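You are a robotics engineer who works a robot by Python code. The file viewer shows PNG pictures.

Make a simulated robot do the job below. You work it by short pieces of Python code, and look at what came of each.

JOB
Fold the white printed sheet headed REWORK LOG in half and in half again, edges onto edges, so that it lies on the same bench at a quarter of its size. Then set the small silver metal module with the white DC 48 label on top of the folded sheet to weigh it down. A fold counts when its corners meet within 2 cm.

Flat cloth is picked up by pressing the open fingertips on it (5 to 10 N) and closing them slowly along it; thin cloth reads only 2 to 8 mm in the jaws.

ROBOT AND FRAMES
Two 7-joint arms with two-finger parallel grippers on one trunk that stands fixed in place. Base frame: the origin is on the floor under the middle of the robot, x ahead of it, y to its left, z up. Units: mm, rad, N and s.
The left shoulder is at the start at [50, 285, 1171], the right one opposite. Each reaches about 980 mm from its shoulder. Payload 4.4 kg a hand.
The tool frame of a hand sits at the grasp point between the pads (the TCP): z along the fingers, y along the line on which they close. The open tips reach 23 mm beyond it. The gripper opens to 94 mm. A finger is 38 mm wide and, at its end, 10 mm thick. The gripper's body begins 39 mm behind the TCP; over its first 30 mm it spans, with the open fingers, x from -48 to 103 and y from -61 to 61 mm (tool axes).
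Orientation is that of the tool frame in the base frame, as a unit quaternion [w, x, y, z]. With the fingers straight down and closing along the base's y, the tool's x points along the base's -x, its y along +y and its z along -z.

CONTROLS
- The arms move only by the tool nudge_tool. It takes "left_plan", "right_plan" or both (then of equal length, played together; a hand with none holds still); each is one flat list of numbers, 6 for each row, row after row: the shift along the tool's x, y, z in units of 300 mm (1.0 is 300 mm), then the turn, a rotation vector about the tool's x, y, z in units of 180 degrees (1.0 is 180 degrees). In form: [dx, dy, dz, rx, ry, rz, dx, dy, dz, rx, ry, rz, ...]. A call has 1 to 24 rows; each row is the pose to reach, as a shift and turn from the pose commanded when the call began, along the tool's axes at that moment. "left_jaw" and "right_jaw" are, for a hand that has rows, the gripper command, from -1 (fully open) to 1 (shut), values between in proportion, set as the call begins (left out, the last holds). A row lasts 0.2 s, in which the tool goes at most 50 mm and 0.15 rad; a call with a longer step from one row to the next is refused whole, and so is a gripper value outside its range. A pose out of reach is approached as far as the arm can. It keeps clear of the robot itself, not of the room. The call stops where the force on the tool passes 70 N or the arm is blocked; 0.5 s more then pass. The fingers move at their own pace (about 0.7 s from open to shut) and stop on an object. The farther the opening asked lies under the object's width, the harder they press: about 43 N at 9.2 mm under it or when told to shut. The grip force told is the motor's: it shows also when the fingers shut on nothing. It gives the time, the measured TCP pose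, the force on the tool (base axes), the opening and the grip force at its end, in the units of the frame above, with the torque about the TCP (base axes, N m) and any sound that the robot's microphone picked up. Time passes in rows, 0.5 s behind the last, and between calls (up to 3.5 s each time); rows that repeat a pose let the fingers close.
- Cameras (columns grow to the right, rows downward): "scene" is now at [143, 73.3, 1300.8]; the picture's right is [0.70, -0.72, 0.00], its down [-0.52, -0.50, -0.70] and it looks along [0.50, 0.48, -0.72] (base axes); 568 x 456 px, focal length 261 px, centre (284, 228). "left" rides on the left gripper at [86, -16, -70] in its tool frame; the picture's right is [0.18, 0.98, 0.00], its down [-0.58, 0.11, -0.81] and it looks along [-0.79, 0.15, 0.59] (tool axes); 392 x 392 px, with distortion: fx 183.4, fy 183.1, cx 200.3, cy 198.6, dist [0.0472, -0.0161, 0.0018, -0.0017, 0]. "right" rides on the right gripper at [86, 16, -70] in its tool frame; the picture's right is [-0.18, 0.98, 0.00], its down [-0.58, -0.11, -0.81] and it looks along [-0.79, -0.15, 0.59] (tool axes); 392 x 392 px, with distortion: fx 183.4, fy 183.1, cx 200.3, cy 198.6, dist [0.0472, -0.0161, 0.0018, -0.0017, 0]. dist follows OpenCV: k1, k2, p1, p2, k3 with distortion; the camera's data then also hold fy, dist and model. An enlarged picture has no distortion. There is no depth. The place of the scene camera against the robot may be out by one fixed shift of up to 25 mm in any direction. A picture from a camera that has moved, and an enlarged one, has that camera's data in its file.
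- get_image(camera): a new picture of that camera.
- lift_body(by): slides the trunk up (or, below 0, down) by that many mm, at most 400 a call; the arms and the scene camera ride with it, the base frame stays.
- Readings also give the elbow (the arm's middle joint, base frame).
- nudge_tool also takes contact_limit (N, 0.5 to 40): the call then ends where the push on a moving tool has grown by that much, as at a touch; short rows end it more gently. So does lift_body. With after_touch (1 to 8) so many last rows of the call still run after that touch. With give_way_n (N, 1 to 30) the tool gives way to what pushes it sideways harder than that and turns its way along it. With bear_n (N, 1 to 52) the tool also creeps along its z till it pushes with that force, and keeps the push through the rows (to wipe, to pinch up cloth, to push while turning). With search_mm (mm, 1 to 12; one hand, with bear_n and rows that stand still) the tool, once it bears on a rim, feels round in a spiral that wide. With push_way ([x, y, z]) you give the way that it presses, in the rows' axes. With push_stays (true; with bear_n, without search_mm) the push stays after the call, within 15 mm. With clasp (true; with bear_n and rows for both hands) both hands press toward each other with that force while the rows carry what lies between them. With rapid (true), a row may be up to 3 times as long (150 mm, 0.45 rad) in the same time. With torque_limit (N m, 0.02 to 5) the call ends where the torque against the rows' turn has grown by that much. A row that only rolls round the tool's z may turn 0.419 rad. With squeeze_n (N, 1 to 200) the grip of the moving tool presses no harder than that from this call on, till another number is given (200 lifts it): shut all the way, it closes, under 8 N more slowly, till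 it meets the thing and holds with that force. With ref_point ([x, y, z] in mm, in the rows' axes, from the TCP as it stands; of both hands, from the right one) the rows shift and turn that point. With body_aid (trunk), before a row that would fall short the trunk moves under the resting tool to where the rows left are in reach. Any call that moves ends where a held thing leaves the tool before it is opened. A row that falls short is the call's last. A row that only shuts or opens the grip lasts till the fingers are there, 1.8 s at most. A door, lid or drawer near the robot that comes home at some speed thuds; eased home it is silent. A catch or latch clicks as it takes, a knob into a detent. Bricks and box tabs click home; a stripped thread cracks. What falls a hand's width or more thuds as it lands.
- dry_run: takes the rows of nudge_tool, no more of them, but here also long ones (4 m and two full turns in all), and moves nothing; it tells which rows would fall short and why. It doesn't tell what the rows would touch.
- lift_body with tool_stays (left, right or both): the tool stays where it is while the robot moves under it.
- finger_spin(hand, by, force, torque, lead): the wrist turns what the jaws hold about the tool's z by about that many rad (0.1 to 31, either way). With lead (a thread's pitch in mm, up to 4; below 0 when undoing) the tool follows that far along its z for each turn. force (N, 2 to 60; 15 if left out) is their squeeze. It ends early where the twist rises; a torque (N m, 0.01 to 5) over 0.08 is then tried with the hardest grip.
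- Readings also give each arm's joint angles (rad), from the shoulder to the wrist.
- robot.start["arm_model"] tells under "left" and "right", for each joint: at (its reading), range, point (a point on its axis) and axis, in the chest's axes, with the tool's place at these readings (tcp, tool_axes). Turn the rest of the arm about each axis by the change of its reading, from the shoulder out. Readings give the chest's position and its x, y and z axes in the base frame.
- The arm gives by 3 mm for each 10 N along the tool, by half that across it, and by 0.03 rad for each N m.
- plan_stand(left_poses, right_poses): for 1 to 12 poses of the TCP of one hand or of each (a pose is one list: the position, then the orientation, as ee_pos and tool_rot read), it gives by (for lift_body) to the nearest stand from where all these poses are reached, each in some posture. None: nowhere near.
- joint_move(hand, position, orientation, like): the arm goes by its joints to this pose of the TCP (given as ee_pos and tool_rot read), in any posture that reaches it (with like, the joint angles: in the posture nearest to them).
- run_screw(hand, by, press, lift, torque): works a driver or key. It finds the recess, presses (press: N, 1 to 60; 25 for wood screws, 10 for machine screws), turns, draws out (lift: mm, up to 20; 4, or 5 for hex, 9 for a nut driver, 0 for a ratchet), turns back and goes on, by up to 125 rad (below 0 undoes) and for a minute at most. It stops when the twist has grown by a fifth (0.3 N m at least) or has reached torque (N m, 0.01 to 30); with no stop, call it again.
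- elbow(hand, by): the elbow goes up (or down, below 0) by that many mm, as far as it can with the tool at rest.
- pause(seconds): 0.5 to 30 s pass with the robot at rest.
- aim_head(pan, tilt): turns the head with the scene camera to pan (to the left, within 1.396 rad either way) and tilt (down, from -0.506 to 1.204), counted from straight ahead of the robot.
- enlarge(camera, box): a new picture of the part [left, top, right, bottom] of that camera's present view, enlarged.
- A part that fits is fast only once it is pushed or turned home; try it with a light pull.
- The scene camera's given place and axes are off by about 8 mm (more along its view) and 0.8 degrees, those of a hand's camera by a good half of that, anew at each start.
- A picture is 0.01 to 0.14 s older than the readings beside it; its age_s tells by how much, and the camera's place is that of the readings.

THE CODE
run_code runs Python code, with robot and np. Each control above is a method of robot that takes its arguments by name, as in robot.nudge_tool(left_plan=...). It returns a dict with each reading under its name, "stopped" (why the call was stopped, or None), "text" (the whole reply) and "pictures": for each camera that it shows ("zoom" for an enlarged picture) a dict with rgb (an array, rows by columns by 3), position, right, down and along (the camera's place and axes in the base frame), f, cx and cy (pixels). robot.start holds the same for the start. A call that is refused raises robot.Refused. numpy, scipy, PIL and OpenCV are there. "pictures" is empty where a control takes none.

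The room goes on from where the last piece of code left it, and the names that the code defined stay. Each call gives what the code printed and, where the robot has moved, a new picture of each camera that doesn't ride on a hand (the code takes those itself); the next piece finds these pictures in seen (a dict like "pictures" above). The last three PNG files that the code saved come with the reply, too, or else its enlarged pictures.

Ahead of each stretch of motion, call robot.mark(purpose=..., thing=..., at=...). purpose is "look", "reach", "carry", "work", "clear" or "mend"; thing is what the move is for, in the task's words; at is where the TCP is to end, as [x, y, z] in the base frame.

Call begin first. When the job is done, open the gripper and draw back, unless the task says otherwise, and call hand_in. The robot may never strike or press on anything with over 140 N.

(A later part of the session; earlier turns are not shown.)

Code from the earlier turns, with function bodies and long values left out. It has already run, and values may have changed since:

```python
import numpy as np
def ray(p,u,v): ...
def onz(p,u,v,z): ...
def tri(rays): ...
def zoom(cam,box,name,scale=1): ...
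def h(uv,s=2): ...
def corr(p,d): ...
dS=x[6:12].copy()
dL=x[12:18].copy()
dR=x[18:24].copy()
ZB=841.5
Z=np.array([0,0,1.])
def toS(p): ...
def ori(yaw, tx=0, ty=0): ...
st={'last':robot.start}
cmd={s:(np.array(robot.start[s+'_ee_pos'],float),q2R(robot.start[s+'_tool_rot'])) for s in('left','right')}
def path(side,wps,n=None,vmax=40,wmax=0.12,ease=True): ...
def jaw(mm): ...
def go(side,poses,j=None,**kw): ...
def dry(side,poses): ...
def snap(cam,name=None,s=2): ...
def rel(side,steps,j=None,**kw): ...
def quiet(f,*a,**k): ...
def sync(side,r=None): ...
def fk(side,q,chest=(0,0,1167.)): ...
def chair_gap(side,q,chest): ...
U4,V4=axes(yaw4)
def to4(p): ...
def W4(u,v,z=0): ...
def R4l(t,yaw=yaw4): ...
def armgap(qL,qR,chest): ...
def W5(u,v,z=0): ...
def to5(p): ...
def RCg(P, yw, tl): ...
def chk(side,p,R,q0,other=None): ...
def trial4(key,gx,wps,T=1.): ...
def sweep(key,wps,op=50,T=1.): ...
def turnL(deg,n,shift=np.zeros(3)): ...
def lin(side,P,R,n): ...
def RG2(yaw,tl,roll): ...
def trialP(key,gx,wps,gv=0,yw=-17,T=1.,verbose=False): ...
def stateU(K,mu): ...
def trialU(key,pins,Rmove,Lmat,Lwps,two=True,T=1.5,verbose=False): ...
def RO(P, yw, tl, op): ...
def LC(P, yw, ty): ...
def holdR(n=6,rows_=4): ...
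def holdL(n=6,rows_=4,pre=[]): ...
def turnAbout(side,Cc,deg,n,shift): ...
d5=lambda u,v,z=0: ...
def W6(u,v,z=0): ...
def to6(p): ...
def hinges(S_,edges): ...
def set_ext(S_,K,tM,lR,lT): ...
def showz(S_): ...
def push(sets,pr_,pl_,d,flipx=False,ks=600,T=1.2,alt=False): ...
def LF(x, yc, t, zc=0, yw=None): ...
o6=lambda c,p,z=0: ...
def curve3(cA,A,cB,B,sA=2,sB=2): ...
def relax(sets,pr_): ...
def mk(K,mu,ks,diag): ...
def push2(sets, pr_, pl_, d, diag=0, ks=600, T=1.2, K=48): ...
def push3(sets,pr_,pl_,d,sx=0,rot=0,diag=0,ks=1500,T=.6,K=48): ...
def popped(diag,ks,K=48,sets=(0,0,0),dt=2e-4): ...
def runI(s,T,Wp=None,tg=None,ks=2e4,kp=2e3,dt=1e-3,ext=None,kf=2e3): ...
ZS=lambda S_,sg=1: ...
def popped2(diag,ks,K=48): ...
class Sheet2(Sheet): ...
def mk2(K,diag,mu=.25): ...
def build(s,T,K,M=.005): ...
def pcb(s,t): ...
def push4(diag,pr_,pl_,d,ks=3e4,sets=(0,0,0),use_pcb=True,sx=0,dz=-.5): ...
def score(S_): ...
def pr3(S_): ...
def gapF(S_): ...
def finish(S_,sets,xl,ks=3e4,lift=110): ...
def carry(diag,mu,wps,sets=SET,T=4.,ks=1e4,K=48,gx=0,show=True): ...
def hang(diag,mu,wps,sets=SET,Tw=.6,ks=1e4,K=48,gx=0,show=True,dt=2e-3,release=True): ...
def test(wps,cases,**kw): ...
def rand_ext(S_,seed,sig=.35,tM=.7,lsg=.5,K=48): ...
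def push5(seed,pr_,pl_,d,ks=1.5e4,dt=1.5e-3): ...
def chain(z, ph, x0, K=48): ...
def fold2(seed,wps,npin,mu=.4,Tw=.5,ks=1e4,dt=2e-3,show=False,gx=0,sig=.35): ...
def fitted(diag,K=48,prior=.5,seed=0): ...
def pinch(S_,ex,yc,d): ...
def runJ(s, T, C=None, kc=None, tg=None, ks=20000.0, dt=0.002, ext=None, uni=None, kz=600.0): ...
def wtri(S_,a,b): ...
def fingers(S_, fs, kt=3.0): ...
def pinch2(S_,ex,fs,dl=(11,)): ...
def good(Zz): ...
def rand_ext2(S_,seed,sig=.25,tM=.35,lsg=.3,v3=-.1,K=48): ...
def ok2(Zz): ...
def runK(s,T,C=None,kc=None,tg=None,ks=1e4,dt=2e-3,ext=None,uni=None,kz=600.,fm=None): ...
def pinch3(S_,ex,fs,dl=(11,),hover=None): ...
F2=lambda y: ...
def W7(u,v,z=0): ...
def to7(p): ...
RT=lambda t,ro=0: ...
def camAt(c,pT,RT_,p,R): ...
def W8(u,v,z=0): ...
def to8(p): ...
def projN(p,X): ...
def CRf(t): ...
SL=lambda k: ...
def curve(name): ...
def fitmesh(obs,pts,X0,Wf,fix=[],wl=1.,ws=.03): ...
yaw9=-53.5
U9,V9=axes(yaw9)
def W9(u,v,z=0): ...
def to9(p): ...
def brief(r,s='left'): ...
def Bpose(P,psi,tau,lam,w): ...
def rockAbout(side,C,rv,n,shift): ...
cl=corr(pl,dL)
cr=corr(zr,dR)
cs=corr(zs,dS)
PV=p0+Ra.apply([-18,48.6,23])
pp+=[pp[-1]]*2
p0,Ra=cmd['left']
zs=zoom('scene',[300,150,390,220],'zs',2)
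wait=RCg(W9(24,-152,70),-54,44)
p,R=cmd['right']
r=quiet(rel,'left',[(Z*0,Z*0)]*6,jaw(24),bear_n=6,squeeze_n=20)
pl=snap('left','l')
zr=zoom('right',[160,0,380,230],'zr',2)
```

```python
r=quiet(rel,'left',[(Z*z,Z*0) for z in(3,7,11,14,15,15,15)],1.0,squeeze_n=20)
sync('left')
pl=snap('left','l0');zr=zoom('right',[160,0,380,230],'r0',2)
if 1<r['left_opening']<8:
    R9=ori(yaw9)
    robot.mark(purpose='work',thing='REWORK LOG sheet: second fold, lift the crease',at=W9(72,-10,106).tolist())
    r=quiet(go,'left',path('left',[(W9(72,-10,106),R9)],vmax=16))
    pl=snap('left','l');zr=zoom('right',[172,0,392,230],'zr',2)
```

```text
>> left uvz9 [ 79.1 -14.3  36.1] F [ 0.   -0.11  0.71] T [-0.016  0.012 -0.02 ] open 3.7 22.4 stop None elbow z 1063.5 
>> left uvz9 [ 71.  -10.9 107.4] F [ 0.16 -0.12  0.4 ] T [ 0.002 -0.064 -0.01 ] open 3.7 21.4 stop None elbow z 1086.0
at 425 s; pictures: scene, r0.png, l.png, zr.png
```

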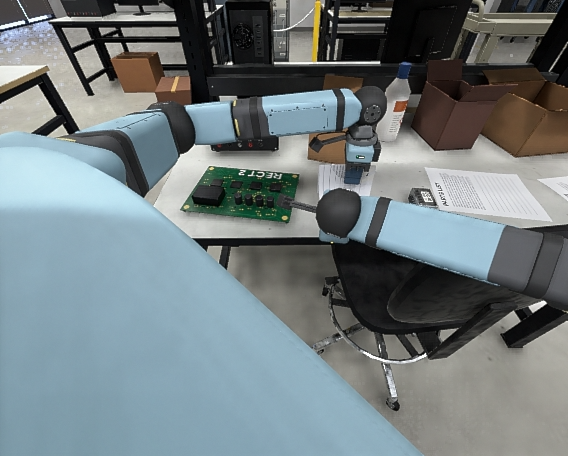

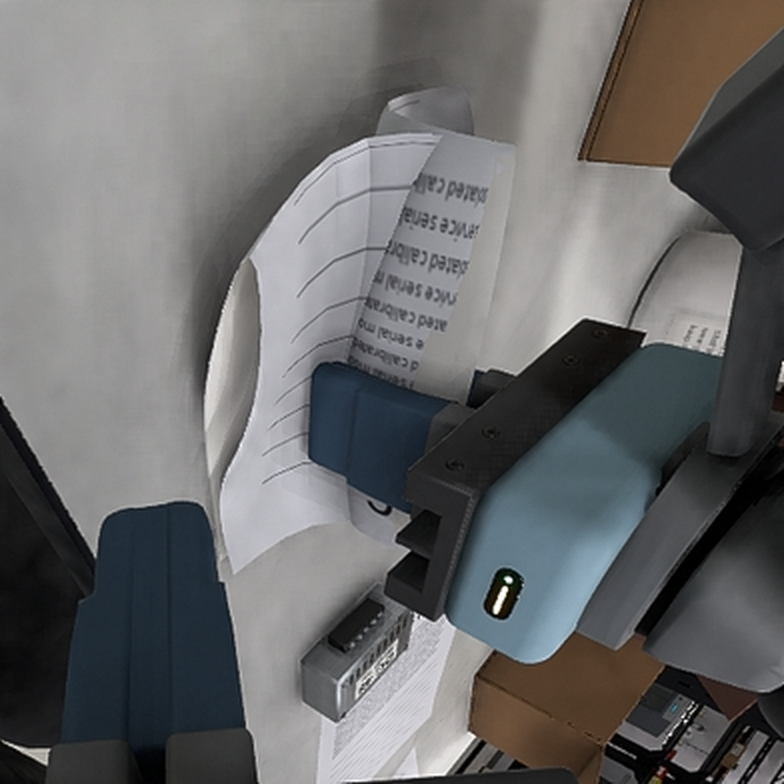

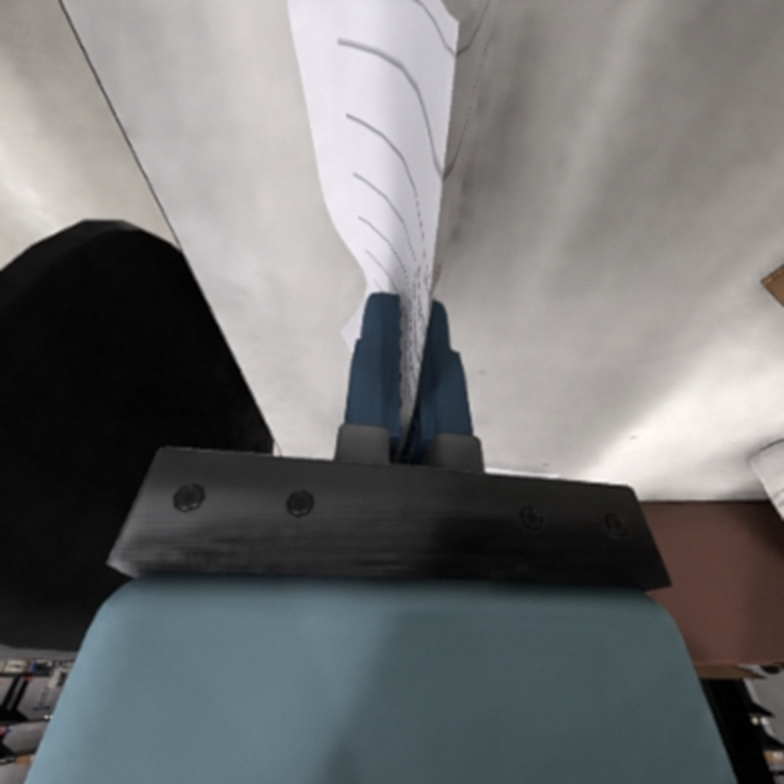

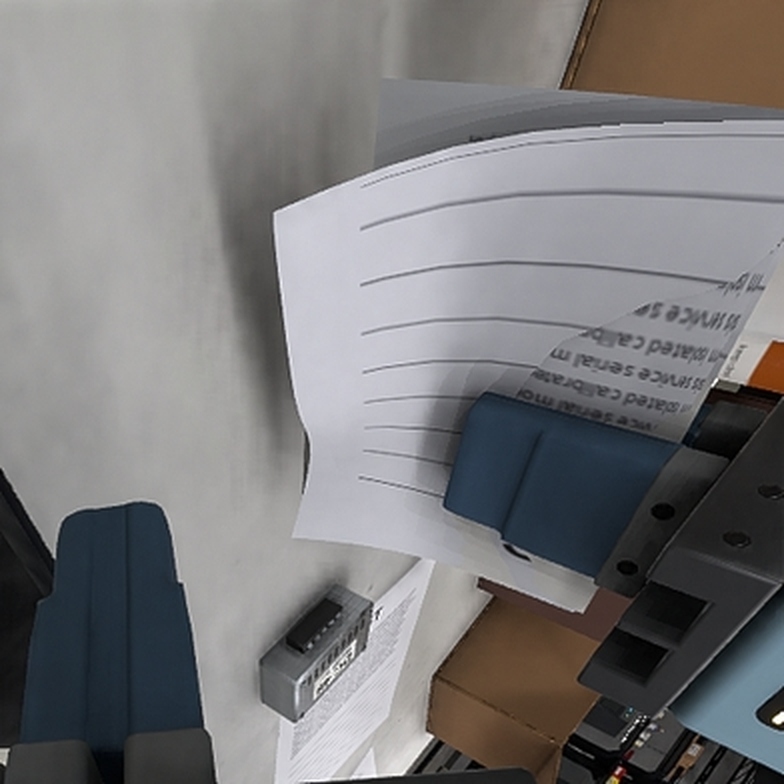

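```python
def brief(r,s='left'):
    T=np.array(r[s+'_torque']);F=np.array(r.get(s+'_mean force',r[s+'_force']))
    print('>>',s,'uvz4',to4(r[s+'_ee_pos']).round(1),'F',np.round([F@U4,F@V4,F[2]],2),'T',np.round([T@U4,T@V4,T[2]],3),'open',r[s+'_opening'],r[s+'_finger_force'],'stop',r['stopped'],'elbow z',r[s+'_elbow'][2],('chair %d'%chair_gap('right',r['right_joint angles'],np.array(r['chest position'])) if s=='right' else ''))
sync('left');r=st['last'];ch=np.array(r['chest position']);q=np.array(r['left_joint angles']);qR=np.array(r['right_joint angles'])
wp=[(W4(37,-26,104),R4l(35,-42)),(W4(34,-32,76),R4l(63)),(W4(34,-22,49),R4l(61))]
pp=path('left',wp,vmax=14,wmax=0.1);print(len(pp),to4(cmd['left'][0]))
FL=np.linspace(W5(54,165,225),W5(-66,195,225),20)
for p,R in pp[1::3]+[pp[-1],(W4(34,-11,31),R4l(52)),(W4(34,7,57),R4l(48)),(W4(34,19,79),R4l(35))]:
    q=chk('left',p,R,q,qR);w=fk('left',q,ch)[0];print('   flap',np.linalg.norm(FL-w[5],axis=1).min().round(),'elbow',to5(w[3]).round())
dry('left',pp+[(W4(34,-11,31),R4l(52))])
```

```text
17 [ 43.67538841 -31.85241515 107.4       ]
[ 48. -18. 107.] err 0.0 chair 279.0 arms 226.0 q [ 1.18  0.85 -1.19  1.6   1.42 -1.66 -0.21] wrist [ 47.  -1. 268.]
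   flap 172.0 elbow [-340. -102.  242.]
[ 44. -16. 106.] err 0.0 chair 282.0 arms 241.0 q [ 1.14  0.83 -1.14  1.48  1.63 -1.71 -0.21] wrist [ 38.  40. 258.]
   flap 130.0 elbow [-335. -104.  233.]
[ 42. -16. 104.] err 0.0 chair 283.0 arms 247.0 q [ 1.1   0.81 -1.09  1.36  1.83 -1.77 -0.19] wrist [ 28.  76. 237.]
   flap 94.0 elbow [-328. -107.  220.]
[ 42. -19.  94.] err 0.0 chair 278.0 arms 244.0 q [ 1.04  0.78 -1.03  1.26  2.02 -1.81 -0.19] wrist [ 15. 101. 199.]
   flap 76.0 elbow [-323. -113.  200.]
[ 41. -22.  74.] err 0.0 chair 273.0 arms 236.0 q [ 0.97  0.75 -0.99  1.16  2.18 -1.85 -0.2 ] wrist [  4. 117. 148.]
   flap 97.0 elbow [-316. -122.  176.]
[ 39. -12.  49.] err 0.0 chair 279.0 arms 234.0 q [ 0.97  0.73 -1.01  1.1   2.14 -1.84 -0.26] wrist [  2. 124. 128.]
   flap 110.0 elbow [-310. -124.  172.]
[ 39. -12.  49.] err 0.0 chair 279.0 arms 234.0 q [ 0.97  0.73 -1.01  1.1   2.14 -1.84 -0.26] wrist [  2. 124. 128.]
   flap 110.0 elbow [-310. -124.  172.]
[36. -2. 31.] err 0.0 chair 287.0 arms 235.0 q [ 0.98  0.74 -1.05  1.11  2.01 -1.78 -0.3 ] wrist [  3. 121. 131.]
   flap 109.0 elbow [-313. -121.  178.]
[31. 16. 57.] err 0.0 chair 308.0 arms 251.0 q [ 1.03  0.76 -1.05  1.12  1.97 -1.8  -0.28] wrist [ -0. 132. 165.]
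   flap 75.0 elbow [-315. -114.  194.]
[28. 27. 79.] err 0.0 chair 323.0 arms 263.0 q [ 1.09  0.81 -1.08  1.23  1.81 -1.74 -0.23] wrist [  4. 117. 212.]
   flap 60.0 elbow [-327. -108.  216.]
every row is in reach
at 425 s; pictures: scene
```

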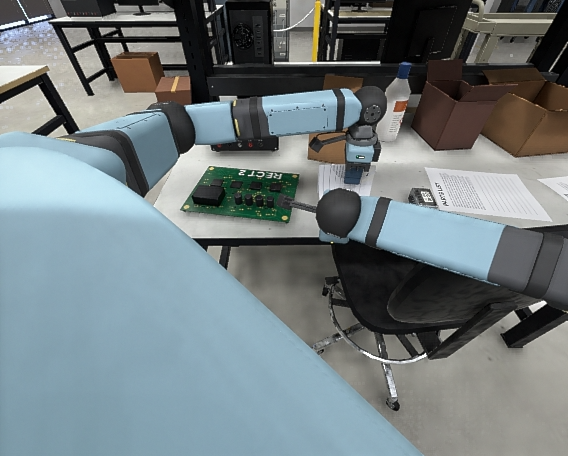

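```python
import linecache
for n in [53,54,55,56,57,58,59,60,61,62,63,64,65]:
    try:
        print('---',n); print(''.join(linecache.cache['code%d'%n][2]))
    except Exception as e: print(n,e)
print(len(pp))
for p,R in pp: print(np.round(to4(p),1), np.round(R.as_matrix()[:,2],2))
```

```text
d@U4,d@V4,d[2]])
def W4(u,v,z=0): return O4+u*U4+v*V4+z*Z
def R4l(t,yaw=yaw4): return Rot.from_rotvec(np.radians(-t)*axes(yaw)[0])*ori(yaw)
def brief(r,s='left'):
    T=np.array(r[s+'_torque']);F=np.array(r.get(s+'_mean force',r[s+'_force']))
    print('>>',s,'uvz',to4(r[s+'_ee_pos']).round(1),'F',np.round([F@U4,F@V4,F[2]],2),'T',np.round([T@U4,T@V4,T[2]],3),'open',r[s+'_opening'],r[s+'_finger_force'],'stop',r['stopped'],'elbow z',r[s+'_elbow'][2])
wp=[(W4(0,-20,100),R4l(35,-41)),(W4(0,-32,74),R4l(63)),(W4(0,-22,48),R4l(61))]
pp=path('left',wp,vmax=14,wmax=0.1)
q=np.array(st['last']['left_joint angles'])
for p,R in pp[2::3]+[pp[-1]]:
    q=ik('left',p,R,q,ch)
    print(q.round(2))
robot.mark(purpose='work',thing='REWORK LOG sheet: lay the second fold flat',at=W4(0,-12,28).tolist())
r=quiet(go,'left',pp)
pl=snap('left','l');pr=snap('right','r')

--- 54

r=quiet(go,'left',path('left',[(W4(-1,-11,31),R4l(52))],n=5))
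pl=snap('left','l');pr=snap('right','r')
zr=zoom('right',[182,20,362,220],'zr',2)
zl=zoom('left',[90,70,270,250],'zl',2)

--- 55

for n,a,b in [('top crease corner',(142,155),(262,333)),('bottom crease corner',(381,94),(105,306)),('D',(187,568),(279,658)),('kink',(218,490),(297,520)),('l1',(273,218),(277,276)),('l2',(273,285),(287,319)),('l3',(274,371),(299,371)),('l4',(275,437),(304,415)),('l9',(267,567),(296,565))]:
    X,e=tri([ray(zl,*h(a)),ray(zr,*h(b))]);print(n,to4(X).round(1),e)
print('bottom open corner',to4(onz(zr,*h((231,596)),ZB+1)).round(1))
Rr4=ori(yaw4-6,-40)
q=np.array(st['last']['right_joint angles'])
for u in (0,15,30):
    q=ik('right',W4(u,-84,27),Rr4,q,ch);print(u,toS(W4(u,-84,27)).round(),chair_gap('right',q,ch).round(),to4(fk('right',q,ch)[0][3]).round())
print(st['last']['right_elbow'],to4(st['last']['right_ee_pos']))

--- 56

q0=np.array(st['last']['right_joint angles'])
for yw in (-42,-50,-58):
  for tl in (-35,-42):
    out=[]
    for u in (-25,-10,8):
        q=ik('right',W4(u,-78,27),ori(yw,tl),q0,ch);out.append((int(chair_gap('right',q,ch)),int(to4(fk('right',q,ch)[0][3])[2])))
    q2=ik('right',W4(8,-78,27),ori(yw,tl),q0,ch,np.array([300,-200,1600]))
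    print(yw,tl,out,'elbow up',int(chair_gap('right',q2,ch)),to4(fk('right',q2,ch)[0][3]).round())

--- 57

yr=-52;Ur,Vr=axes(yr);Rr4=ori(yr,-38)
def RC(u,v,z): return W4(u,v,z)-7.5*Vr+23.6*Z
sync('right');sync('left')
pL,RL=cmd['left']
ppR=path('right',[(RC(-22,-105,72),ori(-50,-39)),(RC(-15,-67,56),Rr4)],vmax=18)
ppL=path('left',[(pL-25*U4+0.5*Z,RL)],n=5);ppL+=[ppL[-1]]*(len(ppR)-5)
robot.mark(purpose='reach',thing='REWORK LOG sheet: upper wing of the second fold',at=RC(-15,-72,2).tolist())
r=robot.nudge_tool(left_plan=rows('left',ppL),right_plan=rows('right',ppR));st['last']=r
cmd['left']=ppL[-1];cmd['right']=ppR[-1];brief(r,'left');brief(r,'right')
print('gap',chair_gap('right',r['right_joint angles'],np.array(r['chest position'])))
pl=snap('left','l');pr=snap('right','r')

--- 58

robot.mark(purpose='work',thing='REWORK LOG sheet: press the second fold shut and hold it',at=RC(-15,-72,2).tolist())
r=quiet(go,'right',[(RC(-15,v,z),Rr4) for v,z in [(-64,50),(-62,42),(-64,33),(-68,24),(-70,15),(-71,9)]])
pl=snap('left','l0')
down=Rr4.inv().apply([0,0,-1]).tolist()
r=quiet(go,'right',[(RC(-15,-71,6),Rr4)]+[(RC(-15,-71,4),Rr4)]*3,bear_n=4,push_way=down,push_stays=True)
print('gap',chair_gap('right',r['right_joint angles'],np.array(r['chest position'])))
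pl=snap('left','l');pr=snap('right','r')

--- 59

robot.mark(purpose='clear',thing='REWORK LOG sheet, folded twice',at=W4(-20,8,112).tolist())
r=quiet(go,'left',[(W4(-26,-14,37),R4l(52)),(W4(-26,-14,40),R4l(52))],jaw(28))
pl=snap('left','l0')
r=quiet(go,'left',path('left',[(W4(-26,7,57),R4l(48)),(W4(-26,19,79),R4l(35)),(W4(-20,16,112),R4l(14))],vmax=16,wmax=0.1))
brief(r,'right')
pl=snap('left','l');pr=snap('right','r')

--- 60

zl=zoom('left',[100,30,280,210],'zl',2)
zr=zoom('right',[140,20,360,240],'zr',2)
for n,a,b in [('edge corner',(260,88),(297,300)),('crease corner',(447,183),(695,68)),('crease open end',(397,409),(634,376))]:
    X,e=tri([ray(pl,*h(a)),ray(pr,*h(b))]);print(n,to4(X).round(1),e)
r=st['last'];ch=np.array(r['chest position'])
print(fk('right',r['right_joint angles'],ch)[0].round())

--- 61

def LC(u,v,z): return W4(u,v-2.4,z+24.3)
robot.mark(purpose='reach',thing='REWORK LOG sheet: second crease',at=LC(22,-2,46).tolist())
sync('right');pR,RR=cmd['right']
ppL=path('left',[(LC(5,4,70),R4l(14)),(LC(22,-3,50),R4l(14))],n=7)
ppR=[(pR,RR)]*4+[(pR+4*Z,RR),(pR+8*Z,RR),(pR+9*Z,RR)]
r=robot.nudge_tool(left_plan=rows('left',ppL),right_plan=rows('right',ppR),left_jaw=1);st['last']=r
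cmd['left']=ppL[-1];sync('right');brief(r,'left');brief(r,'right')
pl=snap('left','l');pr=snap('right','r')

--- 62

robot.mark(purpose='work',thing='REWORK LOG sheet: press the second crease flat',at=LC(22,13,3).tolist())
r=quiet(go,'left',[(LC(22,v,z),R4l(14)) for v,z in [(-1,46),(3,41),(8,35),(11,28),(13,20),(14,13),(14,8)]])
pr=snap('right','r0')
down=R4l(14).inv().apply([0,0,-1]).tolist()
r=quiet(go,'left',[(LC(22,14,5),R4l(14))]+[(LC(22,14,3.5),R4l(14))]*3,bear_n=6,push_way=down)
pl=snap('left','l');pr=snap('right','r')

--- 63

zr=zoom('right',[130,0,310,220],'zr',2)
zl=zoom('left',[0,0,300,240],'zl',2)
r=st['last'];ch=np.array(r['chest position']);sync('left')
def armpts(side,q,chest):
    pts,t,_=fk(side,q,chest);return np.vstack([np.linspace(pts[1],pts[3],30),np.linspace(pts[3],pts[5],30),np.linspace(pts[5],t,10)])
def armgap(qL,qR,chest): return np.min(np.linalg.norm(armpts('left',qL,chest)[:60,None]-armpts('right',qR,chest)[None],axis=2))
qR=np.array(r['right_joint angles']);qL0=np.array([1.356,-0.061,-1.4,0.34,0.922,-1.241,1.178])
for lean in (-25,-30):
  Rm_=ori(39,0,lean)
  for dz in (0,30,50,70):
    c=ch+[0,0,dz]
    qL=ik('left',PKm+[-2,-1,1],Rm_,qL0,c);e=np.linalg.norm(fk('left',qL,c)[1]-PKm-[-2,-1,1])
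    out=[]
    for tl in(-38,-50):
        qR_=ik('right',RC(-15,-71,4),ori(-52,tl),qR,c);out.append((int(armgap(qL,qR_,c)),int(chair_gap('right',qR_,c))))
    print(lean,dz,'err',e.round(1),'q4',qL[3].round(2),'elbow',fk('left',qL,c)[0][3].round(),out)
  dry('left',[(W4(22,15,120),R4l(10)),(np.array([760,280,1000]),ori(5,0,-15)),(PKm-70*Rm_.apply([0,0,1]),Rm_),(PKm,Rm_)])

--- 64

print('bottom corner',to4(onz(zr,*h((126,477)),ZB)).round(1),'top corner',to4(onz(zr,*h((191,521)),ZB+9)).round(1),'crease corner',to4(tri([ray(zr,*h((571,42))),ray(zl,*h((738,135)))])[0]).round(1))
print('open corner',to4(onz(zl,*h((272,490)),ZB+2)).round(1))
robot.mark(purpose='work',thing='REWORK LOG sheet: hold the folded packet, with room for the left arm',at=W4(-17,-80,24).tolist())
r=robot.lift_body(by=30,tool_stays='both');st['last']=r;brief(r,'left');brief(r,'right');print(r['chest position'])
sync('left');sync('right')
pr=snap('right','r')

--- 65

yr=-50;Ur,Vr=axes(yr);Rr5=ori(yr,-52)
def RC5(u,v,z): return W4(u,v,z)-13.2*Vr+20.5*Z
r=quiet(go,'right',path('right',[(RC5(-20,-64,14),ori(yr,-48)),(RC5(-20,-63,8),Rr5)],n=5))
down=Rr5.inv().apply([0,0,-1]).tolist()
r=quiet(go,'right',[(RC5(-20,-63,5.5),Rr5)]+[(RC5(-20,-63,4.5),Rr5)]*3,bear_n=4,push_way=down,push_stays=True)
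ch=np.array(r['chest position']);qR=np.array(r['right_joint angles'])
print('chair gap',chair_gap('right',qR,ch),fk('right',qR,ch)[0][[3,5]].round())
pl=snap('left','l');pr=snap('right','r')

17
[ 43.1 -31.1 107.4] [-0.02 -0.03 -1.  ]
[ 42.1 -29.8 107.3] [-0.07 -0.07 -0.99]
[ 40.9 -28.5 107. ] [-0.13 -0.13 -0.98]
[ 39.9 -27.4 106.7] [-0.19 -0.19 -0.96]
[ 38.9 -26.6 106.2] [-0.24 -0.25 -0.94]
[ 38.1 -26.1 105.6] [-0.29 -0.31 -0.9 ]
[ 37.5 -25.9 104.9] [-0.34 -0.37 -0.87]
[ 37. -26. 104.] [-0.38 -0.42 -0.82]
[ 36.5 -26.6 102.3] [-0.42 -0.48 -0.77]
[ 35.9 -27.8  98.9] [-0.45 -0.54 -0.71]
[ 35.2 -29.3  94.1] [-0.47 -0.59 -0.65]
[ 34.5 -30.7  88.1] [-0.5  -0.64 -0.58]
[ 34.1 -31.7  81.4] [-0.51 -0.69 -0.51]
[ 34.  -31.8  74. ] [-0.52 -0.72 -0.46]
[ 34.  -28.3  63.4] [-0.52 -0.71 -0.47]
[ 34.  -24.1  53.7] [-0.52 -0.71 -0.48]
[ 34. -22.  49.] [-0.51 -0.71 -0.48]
at 425 s; pictures: none, as the robot has not moved
```

```python
robot.mark(purpose='work',thing='REWORK LOG sheet: lay the second fold flat',at=W4(34,-11,31).tolist())
r=quiet(go,'left',pp)
pl=snap('left','l');pr=snap('right','r')
```

```text
>> left uvz4 [ 36.  -19.6  47.8] F [ 0.28 -0.04  0.2 ] T [ 0.006 -0.008 -0.01 ] open 3.7 21.7 stop None elbow z 1016.4
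at 429 s; pictures: scene, l.png, r.png
```

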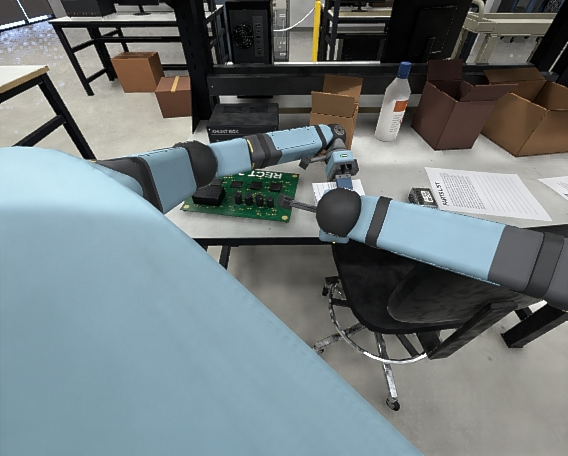

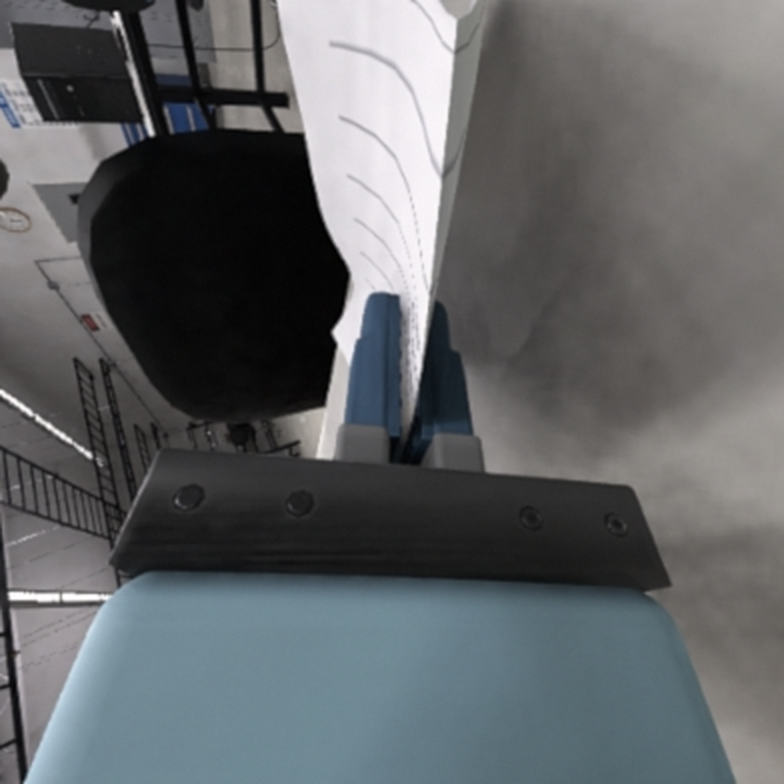

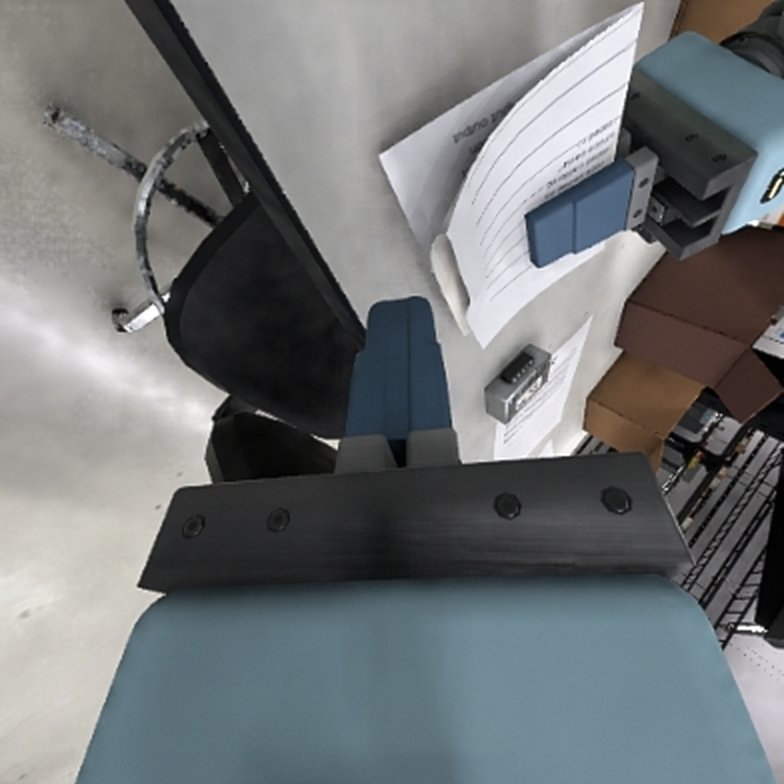

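```python
zr=zoom('right',[170,0,350,190],'zr',2)
zl=zoom('left',[90,0,300,230],'zl',2)
r=st['last'];print(np.array(r['left_ee_pos']),r['left_joint angles'],r['chest position'])
print(to4(cmd['left'][0]),to4(r['right_ee_pos']))
```

```text
[631.6 352.1 889.3] [0.984, 0.728, -1.04, 1.084, 2.154, -1.84, -0.272] [-0.2, 0.1, 1186.5]
[ 34. -22.  49.] [ -45.60490951 -161.61191732   89.3       ]
at 429 s; pictures: zr.png, zl.png
```

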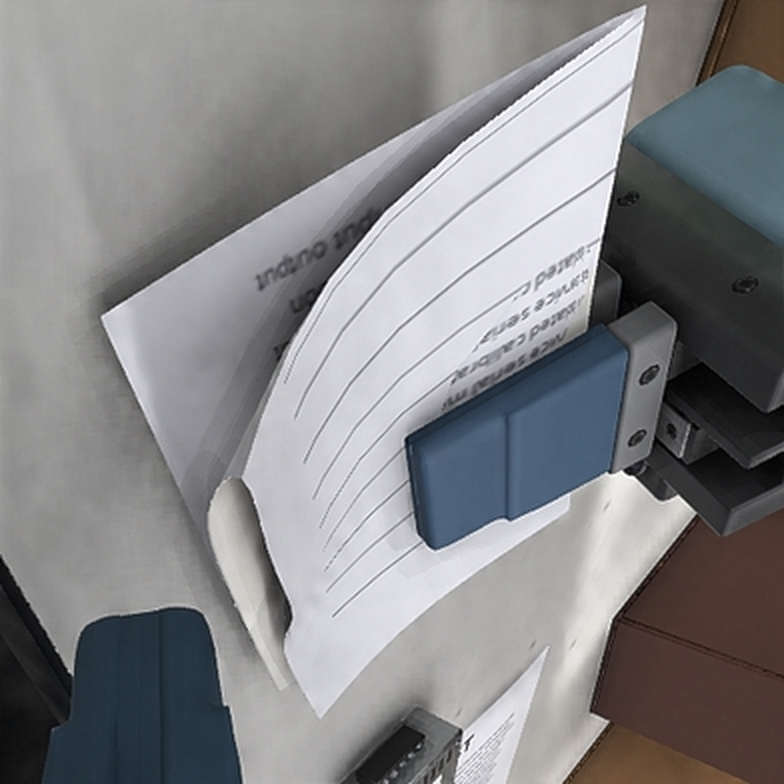

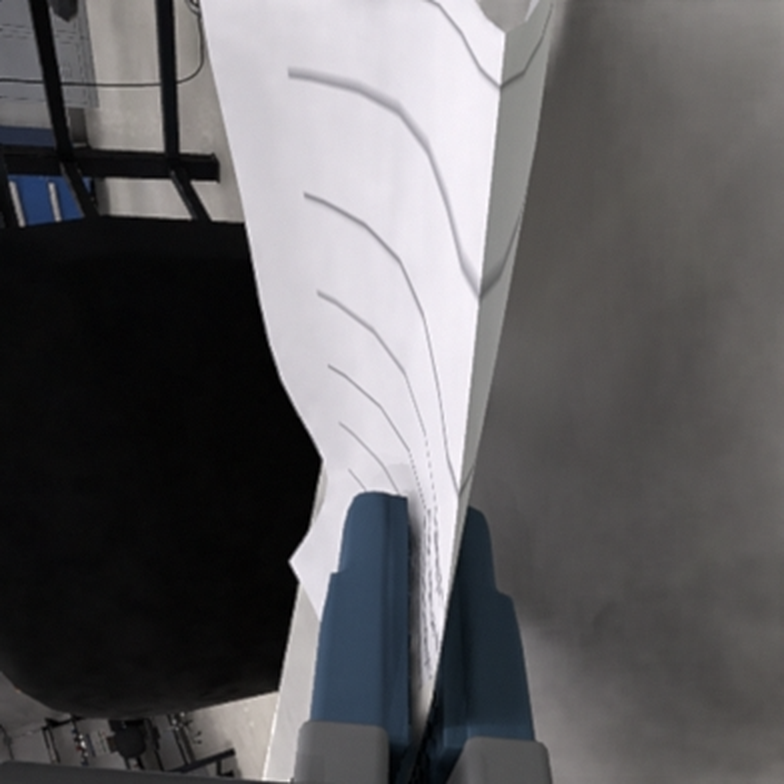

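```python
for n,a,b in [('open corner top',(290,563),(318,717)),('kink',(322,460),(292,625)),('l2',(289,72),(297,420)),('l3',(305,194),(305,463)),('l4',(318,292),(314,498)),('l5',(329,365),(320,527))]:
    X,e=tri([ray(zl,*h(a)),ray(zr,*h(b))]);print(n,to4(X).round(1),e)
print('lower corner',to4(onz(zr,*h((102,315)),ZB+1)).round(1))
for z in (40,50,60): print('crease corner',z,to4(onz(zr,*h((646,7)),ZB+z)).round(1))
for z in (30,40,50,60): print('upper corner',z,to4(onz(zr,*h((235,478)),ZB+z)).round(1))
print(to4(zr['position']),to4(zl['position']))
```

```text
open corner top [ 92.  -97.   36.2] [0.4, 0.4]
kink [ 50.5 -89.9  32.1] [0.5, 0.5]
l2 [-23.  -82.   48.1] [0.8, 0.8]
l3 [ -8.8 -80.6  45.2] [0.6, 0.6]
l4 [  5.4 -78.6  42.6] [0.4, 0.4]
l5 [ 18.5 -77.1  39.8] [0.4, 0.4]
lower corner [-37.9 -83.3   1. ]
crease corner 40 [-6.7 54.6 40. ]
crease corner 50 [-18.6  34.2  50. ]
crease corner 60 [-30.5  13.8  60. ]
upper corner 30 [ -5.5 -87.7  30. ]
upper corner 40 [-16.5 -94.6  40. ]
upper corner 50 [ -27.5 -101.4   50. ]
upper corner 60 [ -38.5 -108.2   60. ]
[-137.09132157 -169.24385069  149.6       ] [-49.06276968  33.52306981  96.3       ]
at 429 s; pictures: none, as the robot has not moved
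```

```python
r=quiet(go,'left',path('left',[(W4(34,-11,31),R4l(52))],n=5))
pl=snap('left','l');pr=snap('right','r')
zr=zoom('right',[170,0,350,190],'zr',2)
zl=zoom('left',[70,0,290,230],'zl',2)
```

```text
>> left uvz4 [ 36.1 -10.9  30.4] F [-0.13 -0.84  0.8 ] T [ 0.021 -0.046  0.   ] open 3.6 23.0 stop None elbow z 1019.6
at 430 s; pictures: scene, r.png, zr.png, zl.png
```

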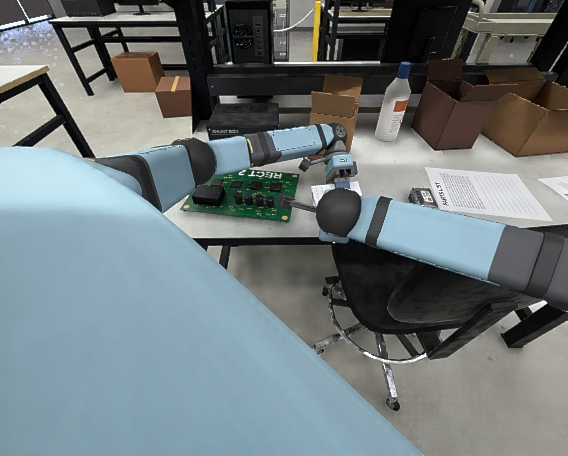

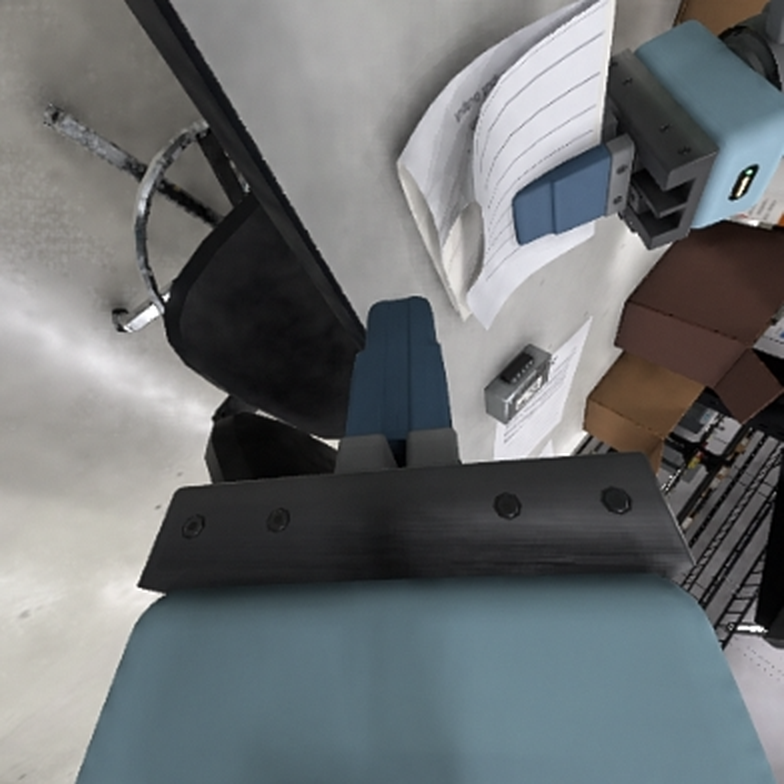

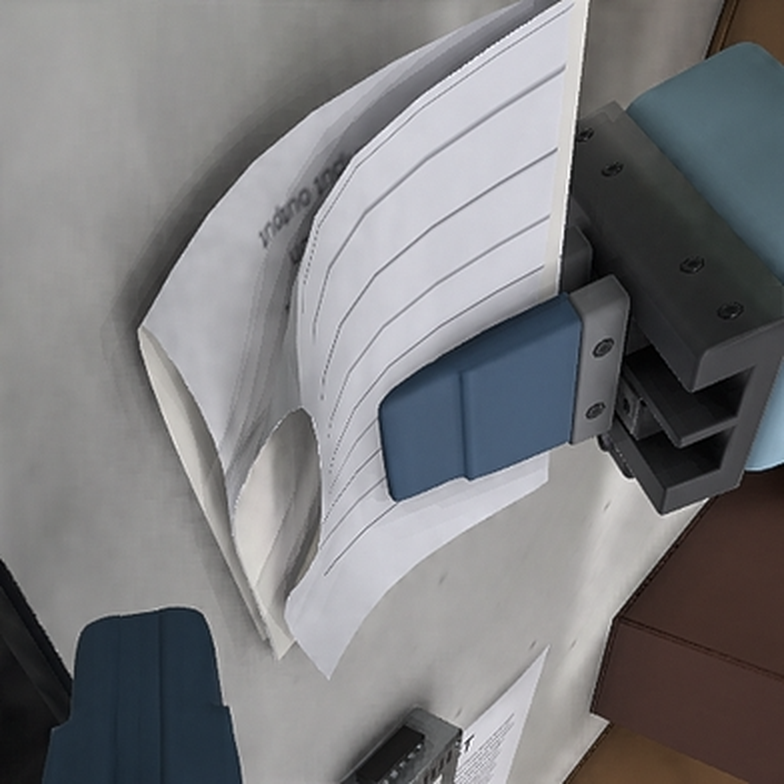

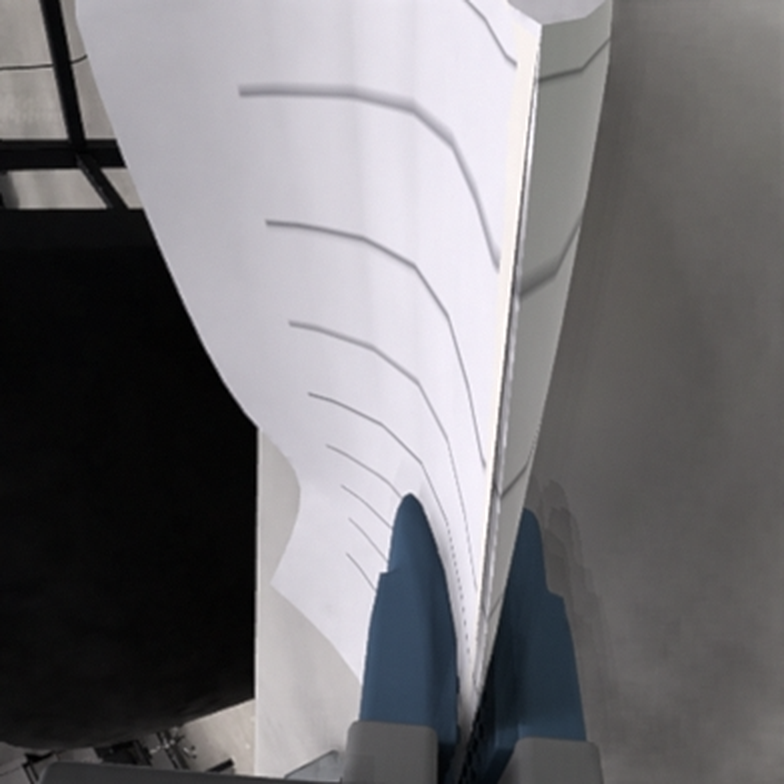

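```python
for n,a,b in [('open corner top',(273,583),(329,680)),('kink',(298,487),(288,600)),('l2',(240,91),(314,337)),('l3',(266,222),(322,400)),('l4',(290,323),(328,445)),('l5',(309,395),(329,480))]:
    X,e=tri([ray(zl,*h(a)),ray(zr,*h(b))]);print(n,to4(X).round(1),e)
for z in (1,5,10): print('lower corner',z,to4(onz(zr,*h((139,328)),ZB+z)).round(1))
for z in (30,40,50,60): print('upper corner',z,to4(onz(zr,*h((300,408)),ZB+z)).round(1))
print('lower open corner',to4(onz(zr,*h((279,658)),ZB+1)).round(1))
X,e=tri([ray(pl,*h((176,8))),ray(zr,*h((300,408)))]);print(to4(X),e)
from PIL import Image
Image.fromarray(pl['rgb']).resize((784,784)).save('l.png')
```

```text
open corner top [ 90.5 -84.2  29.4] [1.6, 1.6]
kink [ 55.6 -80.9  21.4] [0.2, 0.2]
l2 [-23.9 -63.4  38.4] [0.9, 0.9]
l3 [ -8.4 -63.8  36.2] [1.7, 1.7]
l4 [  6.4 -63.   33.4] [1.9, 1.9]
l5 [ 19.9 -62.6  30.1] [1.9, 1.9]
lower corner 1 [-28.9 -76.3   1. ]
lower corner 5 [-31.8 -78.8   5. ]
lower corner 10 [-35.5 -82.   10. ]
upper corner 30 [ -3.1 -64.1  30. ]
upper corner 40 [-14.3 -72.9  40. ]
upper corner 50 [-25.5 -81.7  50. ]
upper corner 60 [-36.7 -90.4  60. ]
lower open corner [105.9 -79.8   1. ]
[-26.24929541 -81.97557049  50.10960153] [0.4, 0.4]
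at 430 s; pictures: l.png
```

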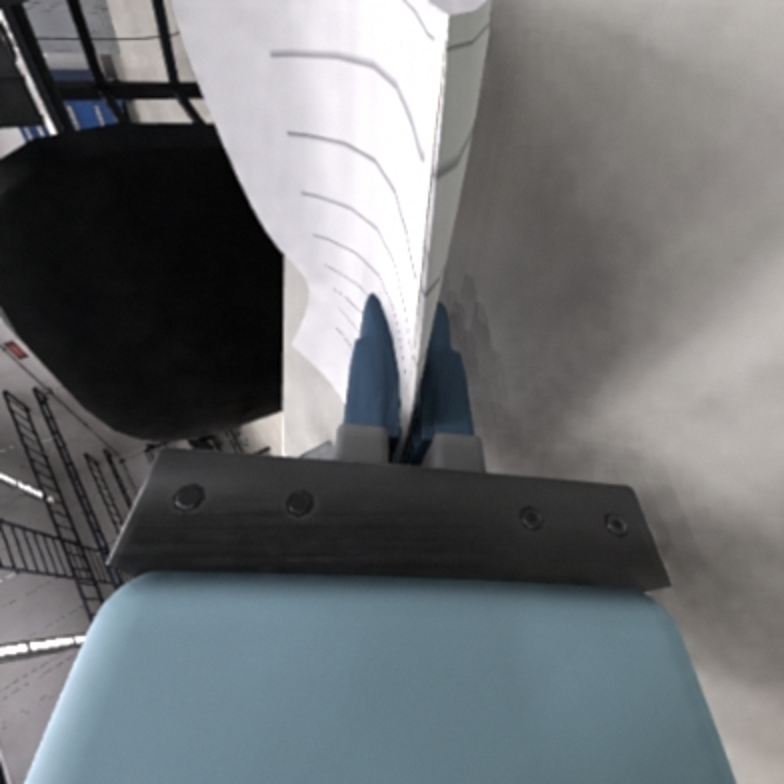

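```python
import inspect
r=st['last'];qR=np.array(r['right_joint angles']);qL=np.array(r['left_joint angles'])
print(cmd['right'][1].as_matrix().round(2))
for yw,tl in [(-52,-38),(-50,-45),(-50,-52),(-54,-48)]:
    for P in [W4(-14,-68,56),W4(-12,-70,4)]:
        try: print(yw,tl,RCg(P,yw,tl))
        except Exception as e: print(e)
```

```text
[[-0.58  0.58  0.56]
 [ 0.81  0.42  0.4 ]
 [-0.    0.69 -0.72]]
-52 -38 (array([578.81870177, 354.95581338, 910.69895553]), Rotation.from_matrix(array([[-0.61566148,  0.62096095, -0.48514786],
                            [ 0.78801075,  0.48514786, -0.37903905],
                            [ 0.        , -0.61566148, -0.78801075]])))
-52 -38 (array([579.26116525, 352.16220889, 858.69895553]), Rotation.from_matrix(array([[-0.61566148,  0.62096095, -0.48514786],
                            [ 0.78801075,  0.48514786, -0.37903905],
                            [ 0.        , -0.61566148, -0.78801075]])))
-50 -45 (array([579.48454517, 356.44683609, 908.10660172]), Rotation.from_matrix(array([[-0.64278761,  0.54167522, -0.54167522],
                            [ 0.76604444,  0.45451948, -0.45451948],
                            [ 0.        , -0.70710678, -0.70710678]])))
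-50 -45 (array([579.92700865, 353.65323159, 856.10660172]), Rotation.from_matrix(array([[-0.64278761,  0.54167522, -0.54167522],
                            [ 0.76604444,  0.45451948, -0.45451948],
                            [ 0.        , -0.70710678, -0.70710678]])))
-50 -52 (array([580.34958471, 357.17269044, 905.3561279 ]), Rotation.from_matrix(array([[-0.64278761,  0.47162405, -0.60365126],
                            [ 0.76604444,  0.39573957, -0.50652355],
                            [ 0.        , -0.78801075, -0.61566148]])))
-50 -52 (array([580.79204819, 354.37908595, 853.3561279 ]), Rotation.from_matrix(array([[-0.64278761,  0.47162405, -0.60365126],
                            [ 0.76604444,  0.39573957, -0.50652355],
                            [ 0.        , -0.78801075, -0.61566148]])))
-54 -48 (array([580.85130383, 355.54979318, 906.94484534]), Rotation.from_matrix(array([[-0.58778525,  0.54133803, -0.60121679],
                            [ 0.80901699,  0.3933051 , -0.43680957],
                            [ 0.        , -0.74314483, -0.66913061]])))
-54 -48 (array([581.29376732, 352.75618868, 854.94484534]), Rotation.from_matrix(array([[-0.58778525,  0.54133803, -0.60121679],
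                            [ 0.80901699,  0.3933051 , -0.43680957],
                            [ 0.        , -0.74314483, -0.66913061]])))
at 430 s; pictures: none, as the robot has not moved
```

```python
ch=np.array(r['chest position'])
for yw,tl in [(-52,40),(-50,46),(-50,52),(-54,48)]:
    print(yw,tl)
    for P in [W4(-16,-68,56),W4(-14,-68,4),W4(-8,-68,4)]:
        chk('right',*RCg(P,yw,tl),qR)
print(toS(W4(-14,-68,4)))
print('now',to5(r['right_ee_pos']),chair_gap('right',qR,ch),armgap(qL,qR,ch))
```

```text
-52 40
[  2. -78.  79.] err 0.0 chair 116.0 arms 171.0 q [ 1.36 -0.36 -1.71  1.13 -2.32  1.01 -0.51] wrist [   0. -183.  203.]
[  4. -78.  27.] err 0.0 chair 93.0 arms 197.0 q [ 1.3  -0.37 -1.77  1.06 -2.37  0.94 -0.49] wrist [   2. -182.  151.]
[ 10. -76.  27.] err 0.0 chair 90.0 arms 199.0 q [ 1.3  -0.36 -1.77  1.06 -2.36  0.94 -0.5 ] wrist [   8. -181.  151.]
-50 46
[  2. -81.  78.] err 0.0 chair 111.0 arms 174.0 q [ 1.37 -0.33 -1.75  1.19 -2.44  0.94 -0.42] wrist [   4. -197.  190.]
[  4. -80.  26.] err 0.0 chair 88.0 arms 200.0 q [ 1.3  -0.34 -1.81  1.12 -2.49  0.87 -0.39] wrist [   6. -197.  138.]
[ 10. -79.  26.] err 0.0 chair 84.0 arms 201.0 q [ 1.3  -0.33 -1.81  1.12 -2.49  0.86 -0.4 ] wrist [  12. -195.  138.]
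-50 52
[  2. -83.  76.] err 0.0 chair 107.0 arms 176.0 q [ 1.36 -0.31 -1.78  1.23 -2.59  0.9  -0.29] wrist [   5. -211.  176.]
[  4. -83.  24.] err 0.0 chair 84.0 arms 202.0 q [ 1.29 -0.32 -1.84  1.16 -2.66  0.84 -0.26] wrist [   7. -210.  124.]
[ 10. -81.  24.] err 0.0 chair 80.0 arms 203.0 q [ 1.29 -0.32 -1.84  1.16 -2.66  0.84 -0.26] wrist [  12. -209.  124.]
-54 48
[  2. -82.  77.] err 0.0 chair 114.0 arms 174.0 q [ 1.37 -0.34 -1.76  1.19 -2.51  0.98 -0.31] wrist [  -5. -202.  186.]
[  3. -81.  25.] err 0.0 chair 91.0 arms 200.0 q [ 1.29 -0.35 -1.82  1.12 -2.57  0.92 -0.28] wrist [  -3. -201.  134.]
[  9. -79.  25.] err 0.0 chair 88.0 arms 201.0 q [ 1.3  -0.35 -1.82  1.12 -2.57  0.91 -0.29] wrist [   3. -200.  134.]
[-31.5549653   42.11507964   4.        ]
now [  -2.22271778 -167.9085439    89.2       ] 140.31855881748848 235.3120331361037
at 430 s; pictures: none, as the robot has not moved
```

```python
def RP(u,v,z,yw=-54,tl=46): return RCg(W4(u,v,z),yw,tl)
robot.mark(purpose='work',thing='REWORK LOG sheet: press the second fold shut and hold it',at=RP(-12,-70,3)[0].tolist())
r=quiet(go,'right',path('right',[RP(-22,-100,70),RP(-13,-69,56),RP(-12,-66,42),RP(-12,-67,30)],vmax=12))
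brief(r,'left')
pl=snap('left','l');pr=snap('right','r')
```

```text
>> right uvz4 [-14.8 -75.6  50.7] F [0.19 0.76 0.4 ] T [-0.002 -0.014  0.01 ] open 0.1 33.6 stop None elbow z 1090.6 chair 101
>> left uvz4 [ 35.8 -10.1  28.6] F [0.3 0.1 0. ] T [ 0.01  0.02 -0.02] open 3.7 23.2 stop None elbow z 1019.6
at 433 s; pictures: scene, l.png, r.png
```

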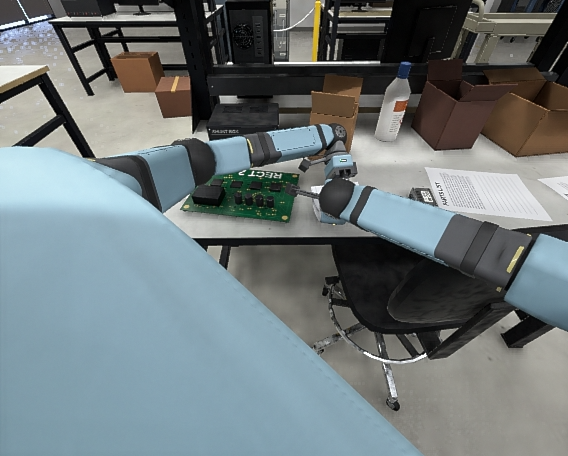

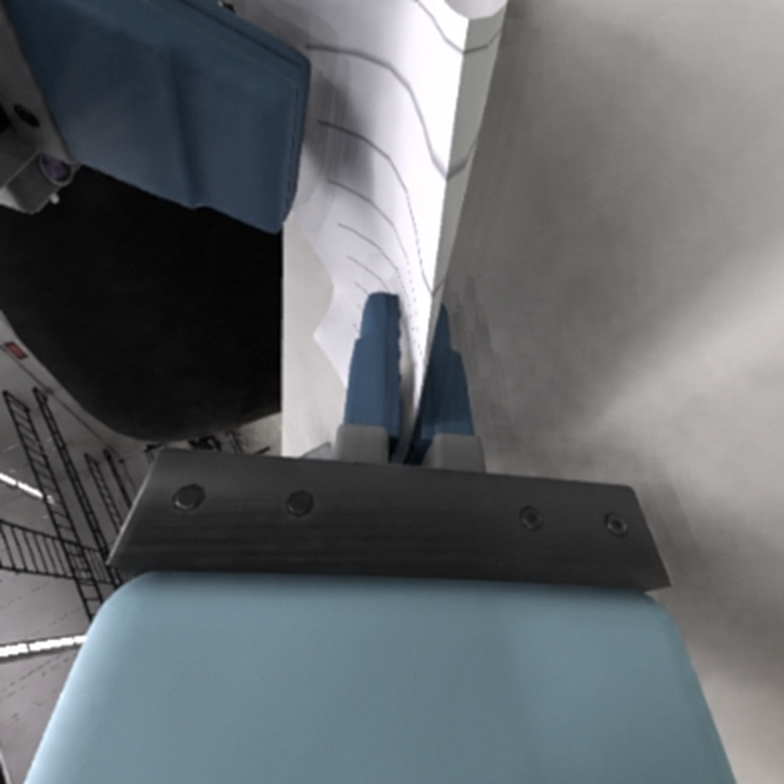

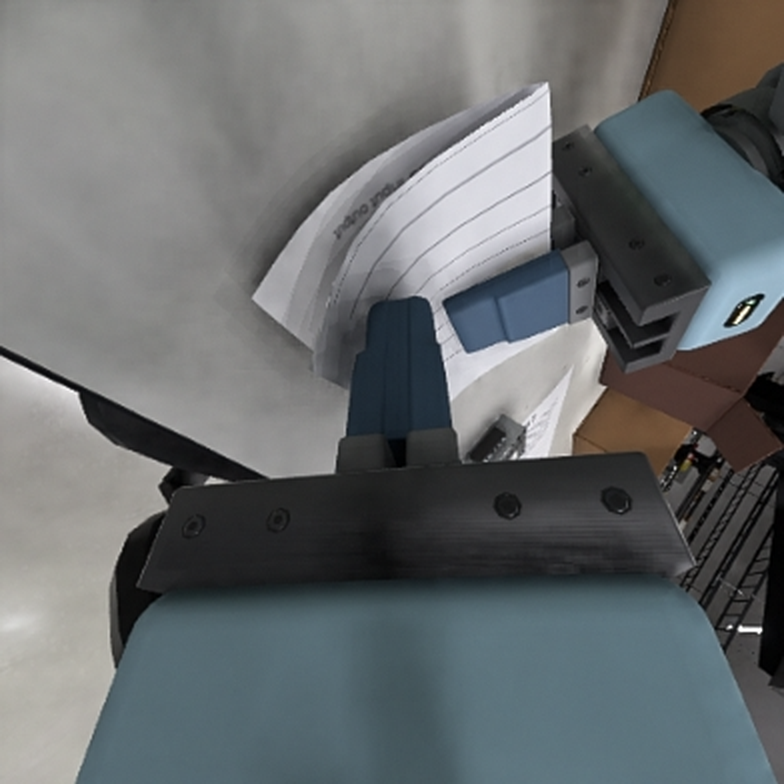

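```python
r=quiet(go,'right',[RP(-12,v,z) for v,z in [(-68,25),(-69.5,19),(-70.5,13),(-71,9)]])
RR=RP(0,0,0)[1];down=RR.inv().apply([0,0,-1]).tolist()
r=quiet(go,'right',[RP(-12,-71,6)]+[RP(-12,-71,4)]*3,bear_n=4,push_way=down,push_stays=True)
brief(r,'left')
pl=snap('left','l');pr=snap('right','r')
zr=zoom('right',[100,0,320,220],'zr',2)
```

```text
>> right uvz4 [-18.5 -80.6  31. ] F [ 1.22  0.02 -0.8 ] T [ 0.018  0.026 -0.01 ] open 0.1 33.2 stop None elbow z 1077.9 chair 93
>> right uvz4 [-17.4 -79.5  27.8] F [-0.18  0.73  6.57] T [ 0.099  0.085 -0.01 ] open 0.1 32.8 stop None elbow z 1078.5 chair 91
>> left uvz4 [ 35.7 -10.5  28.3] F [-0.4  -0.45 -2.12] T [ 0.062 -0.153  0.03 ] open 3.7 22.3 stop None elbow z 1019.0
at 435 s; pictures: scene, l.png, r.png, zr.png
```

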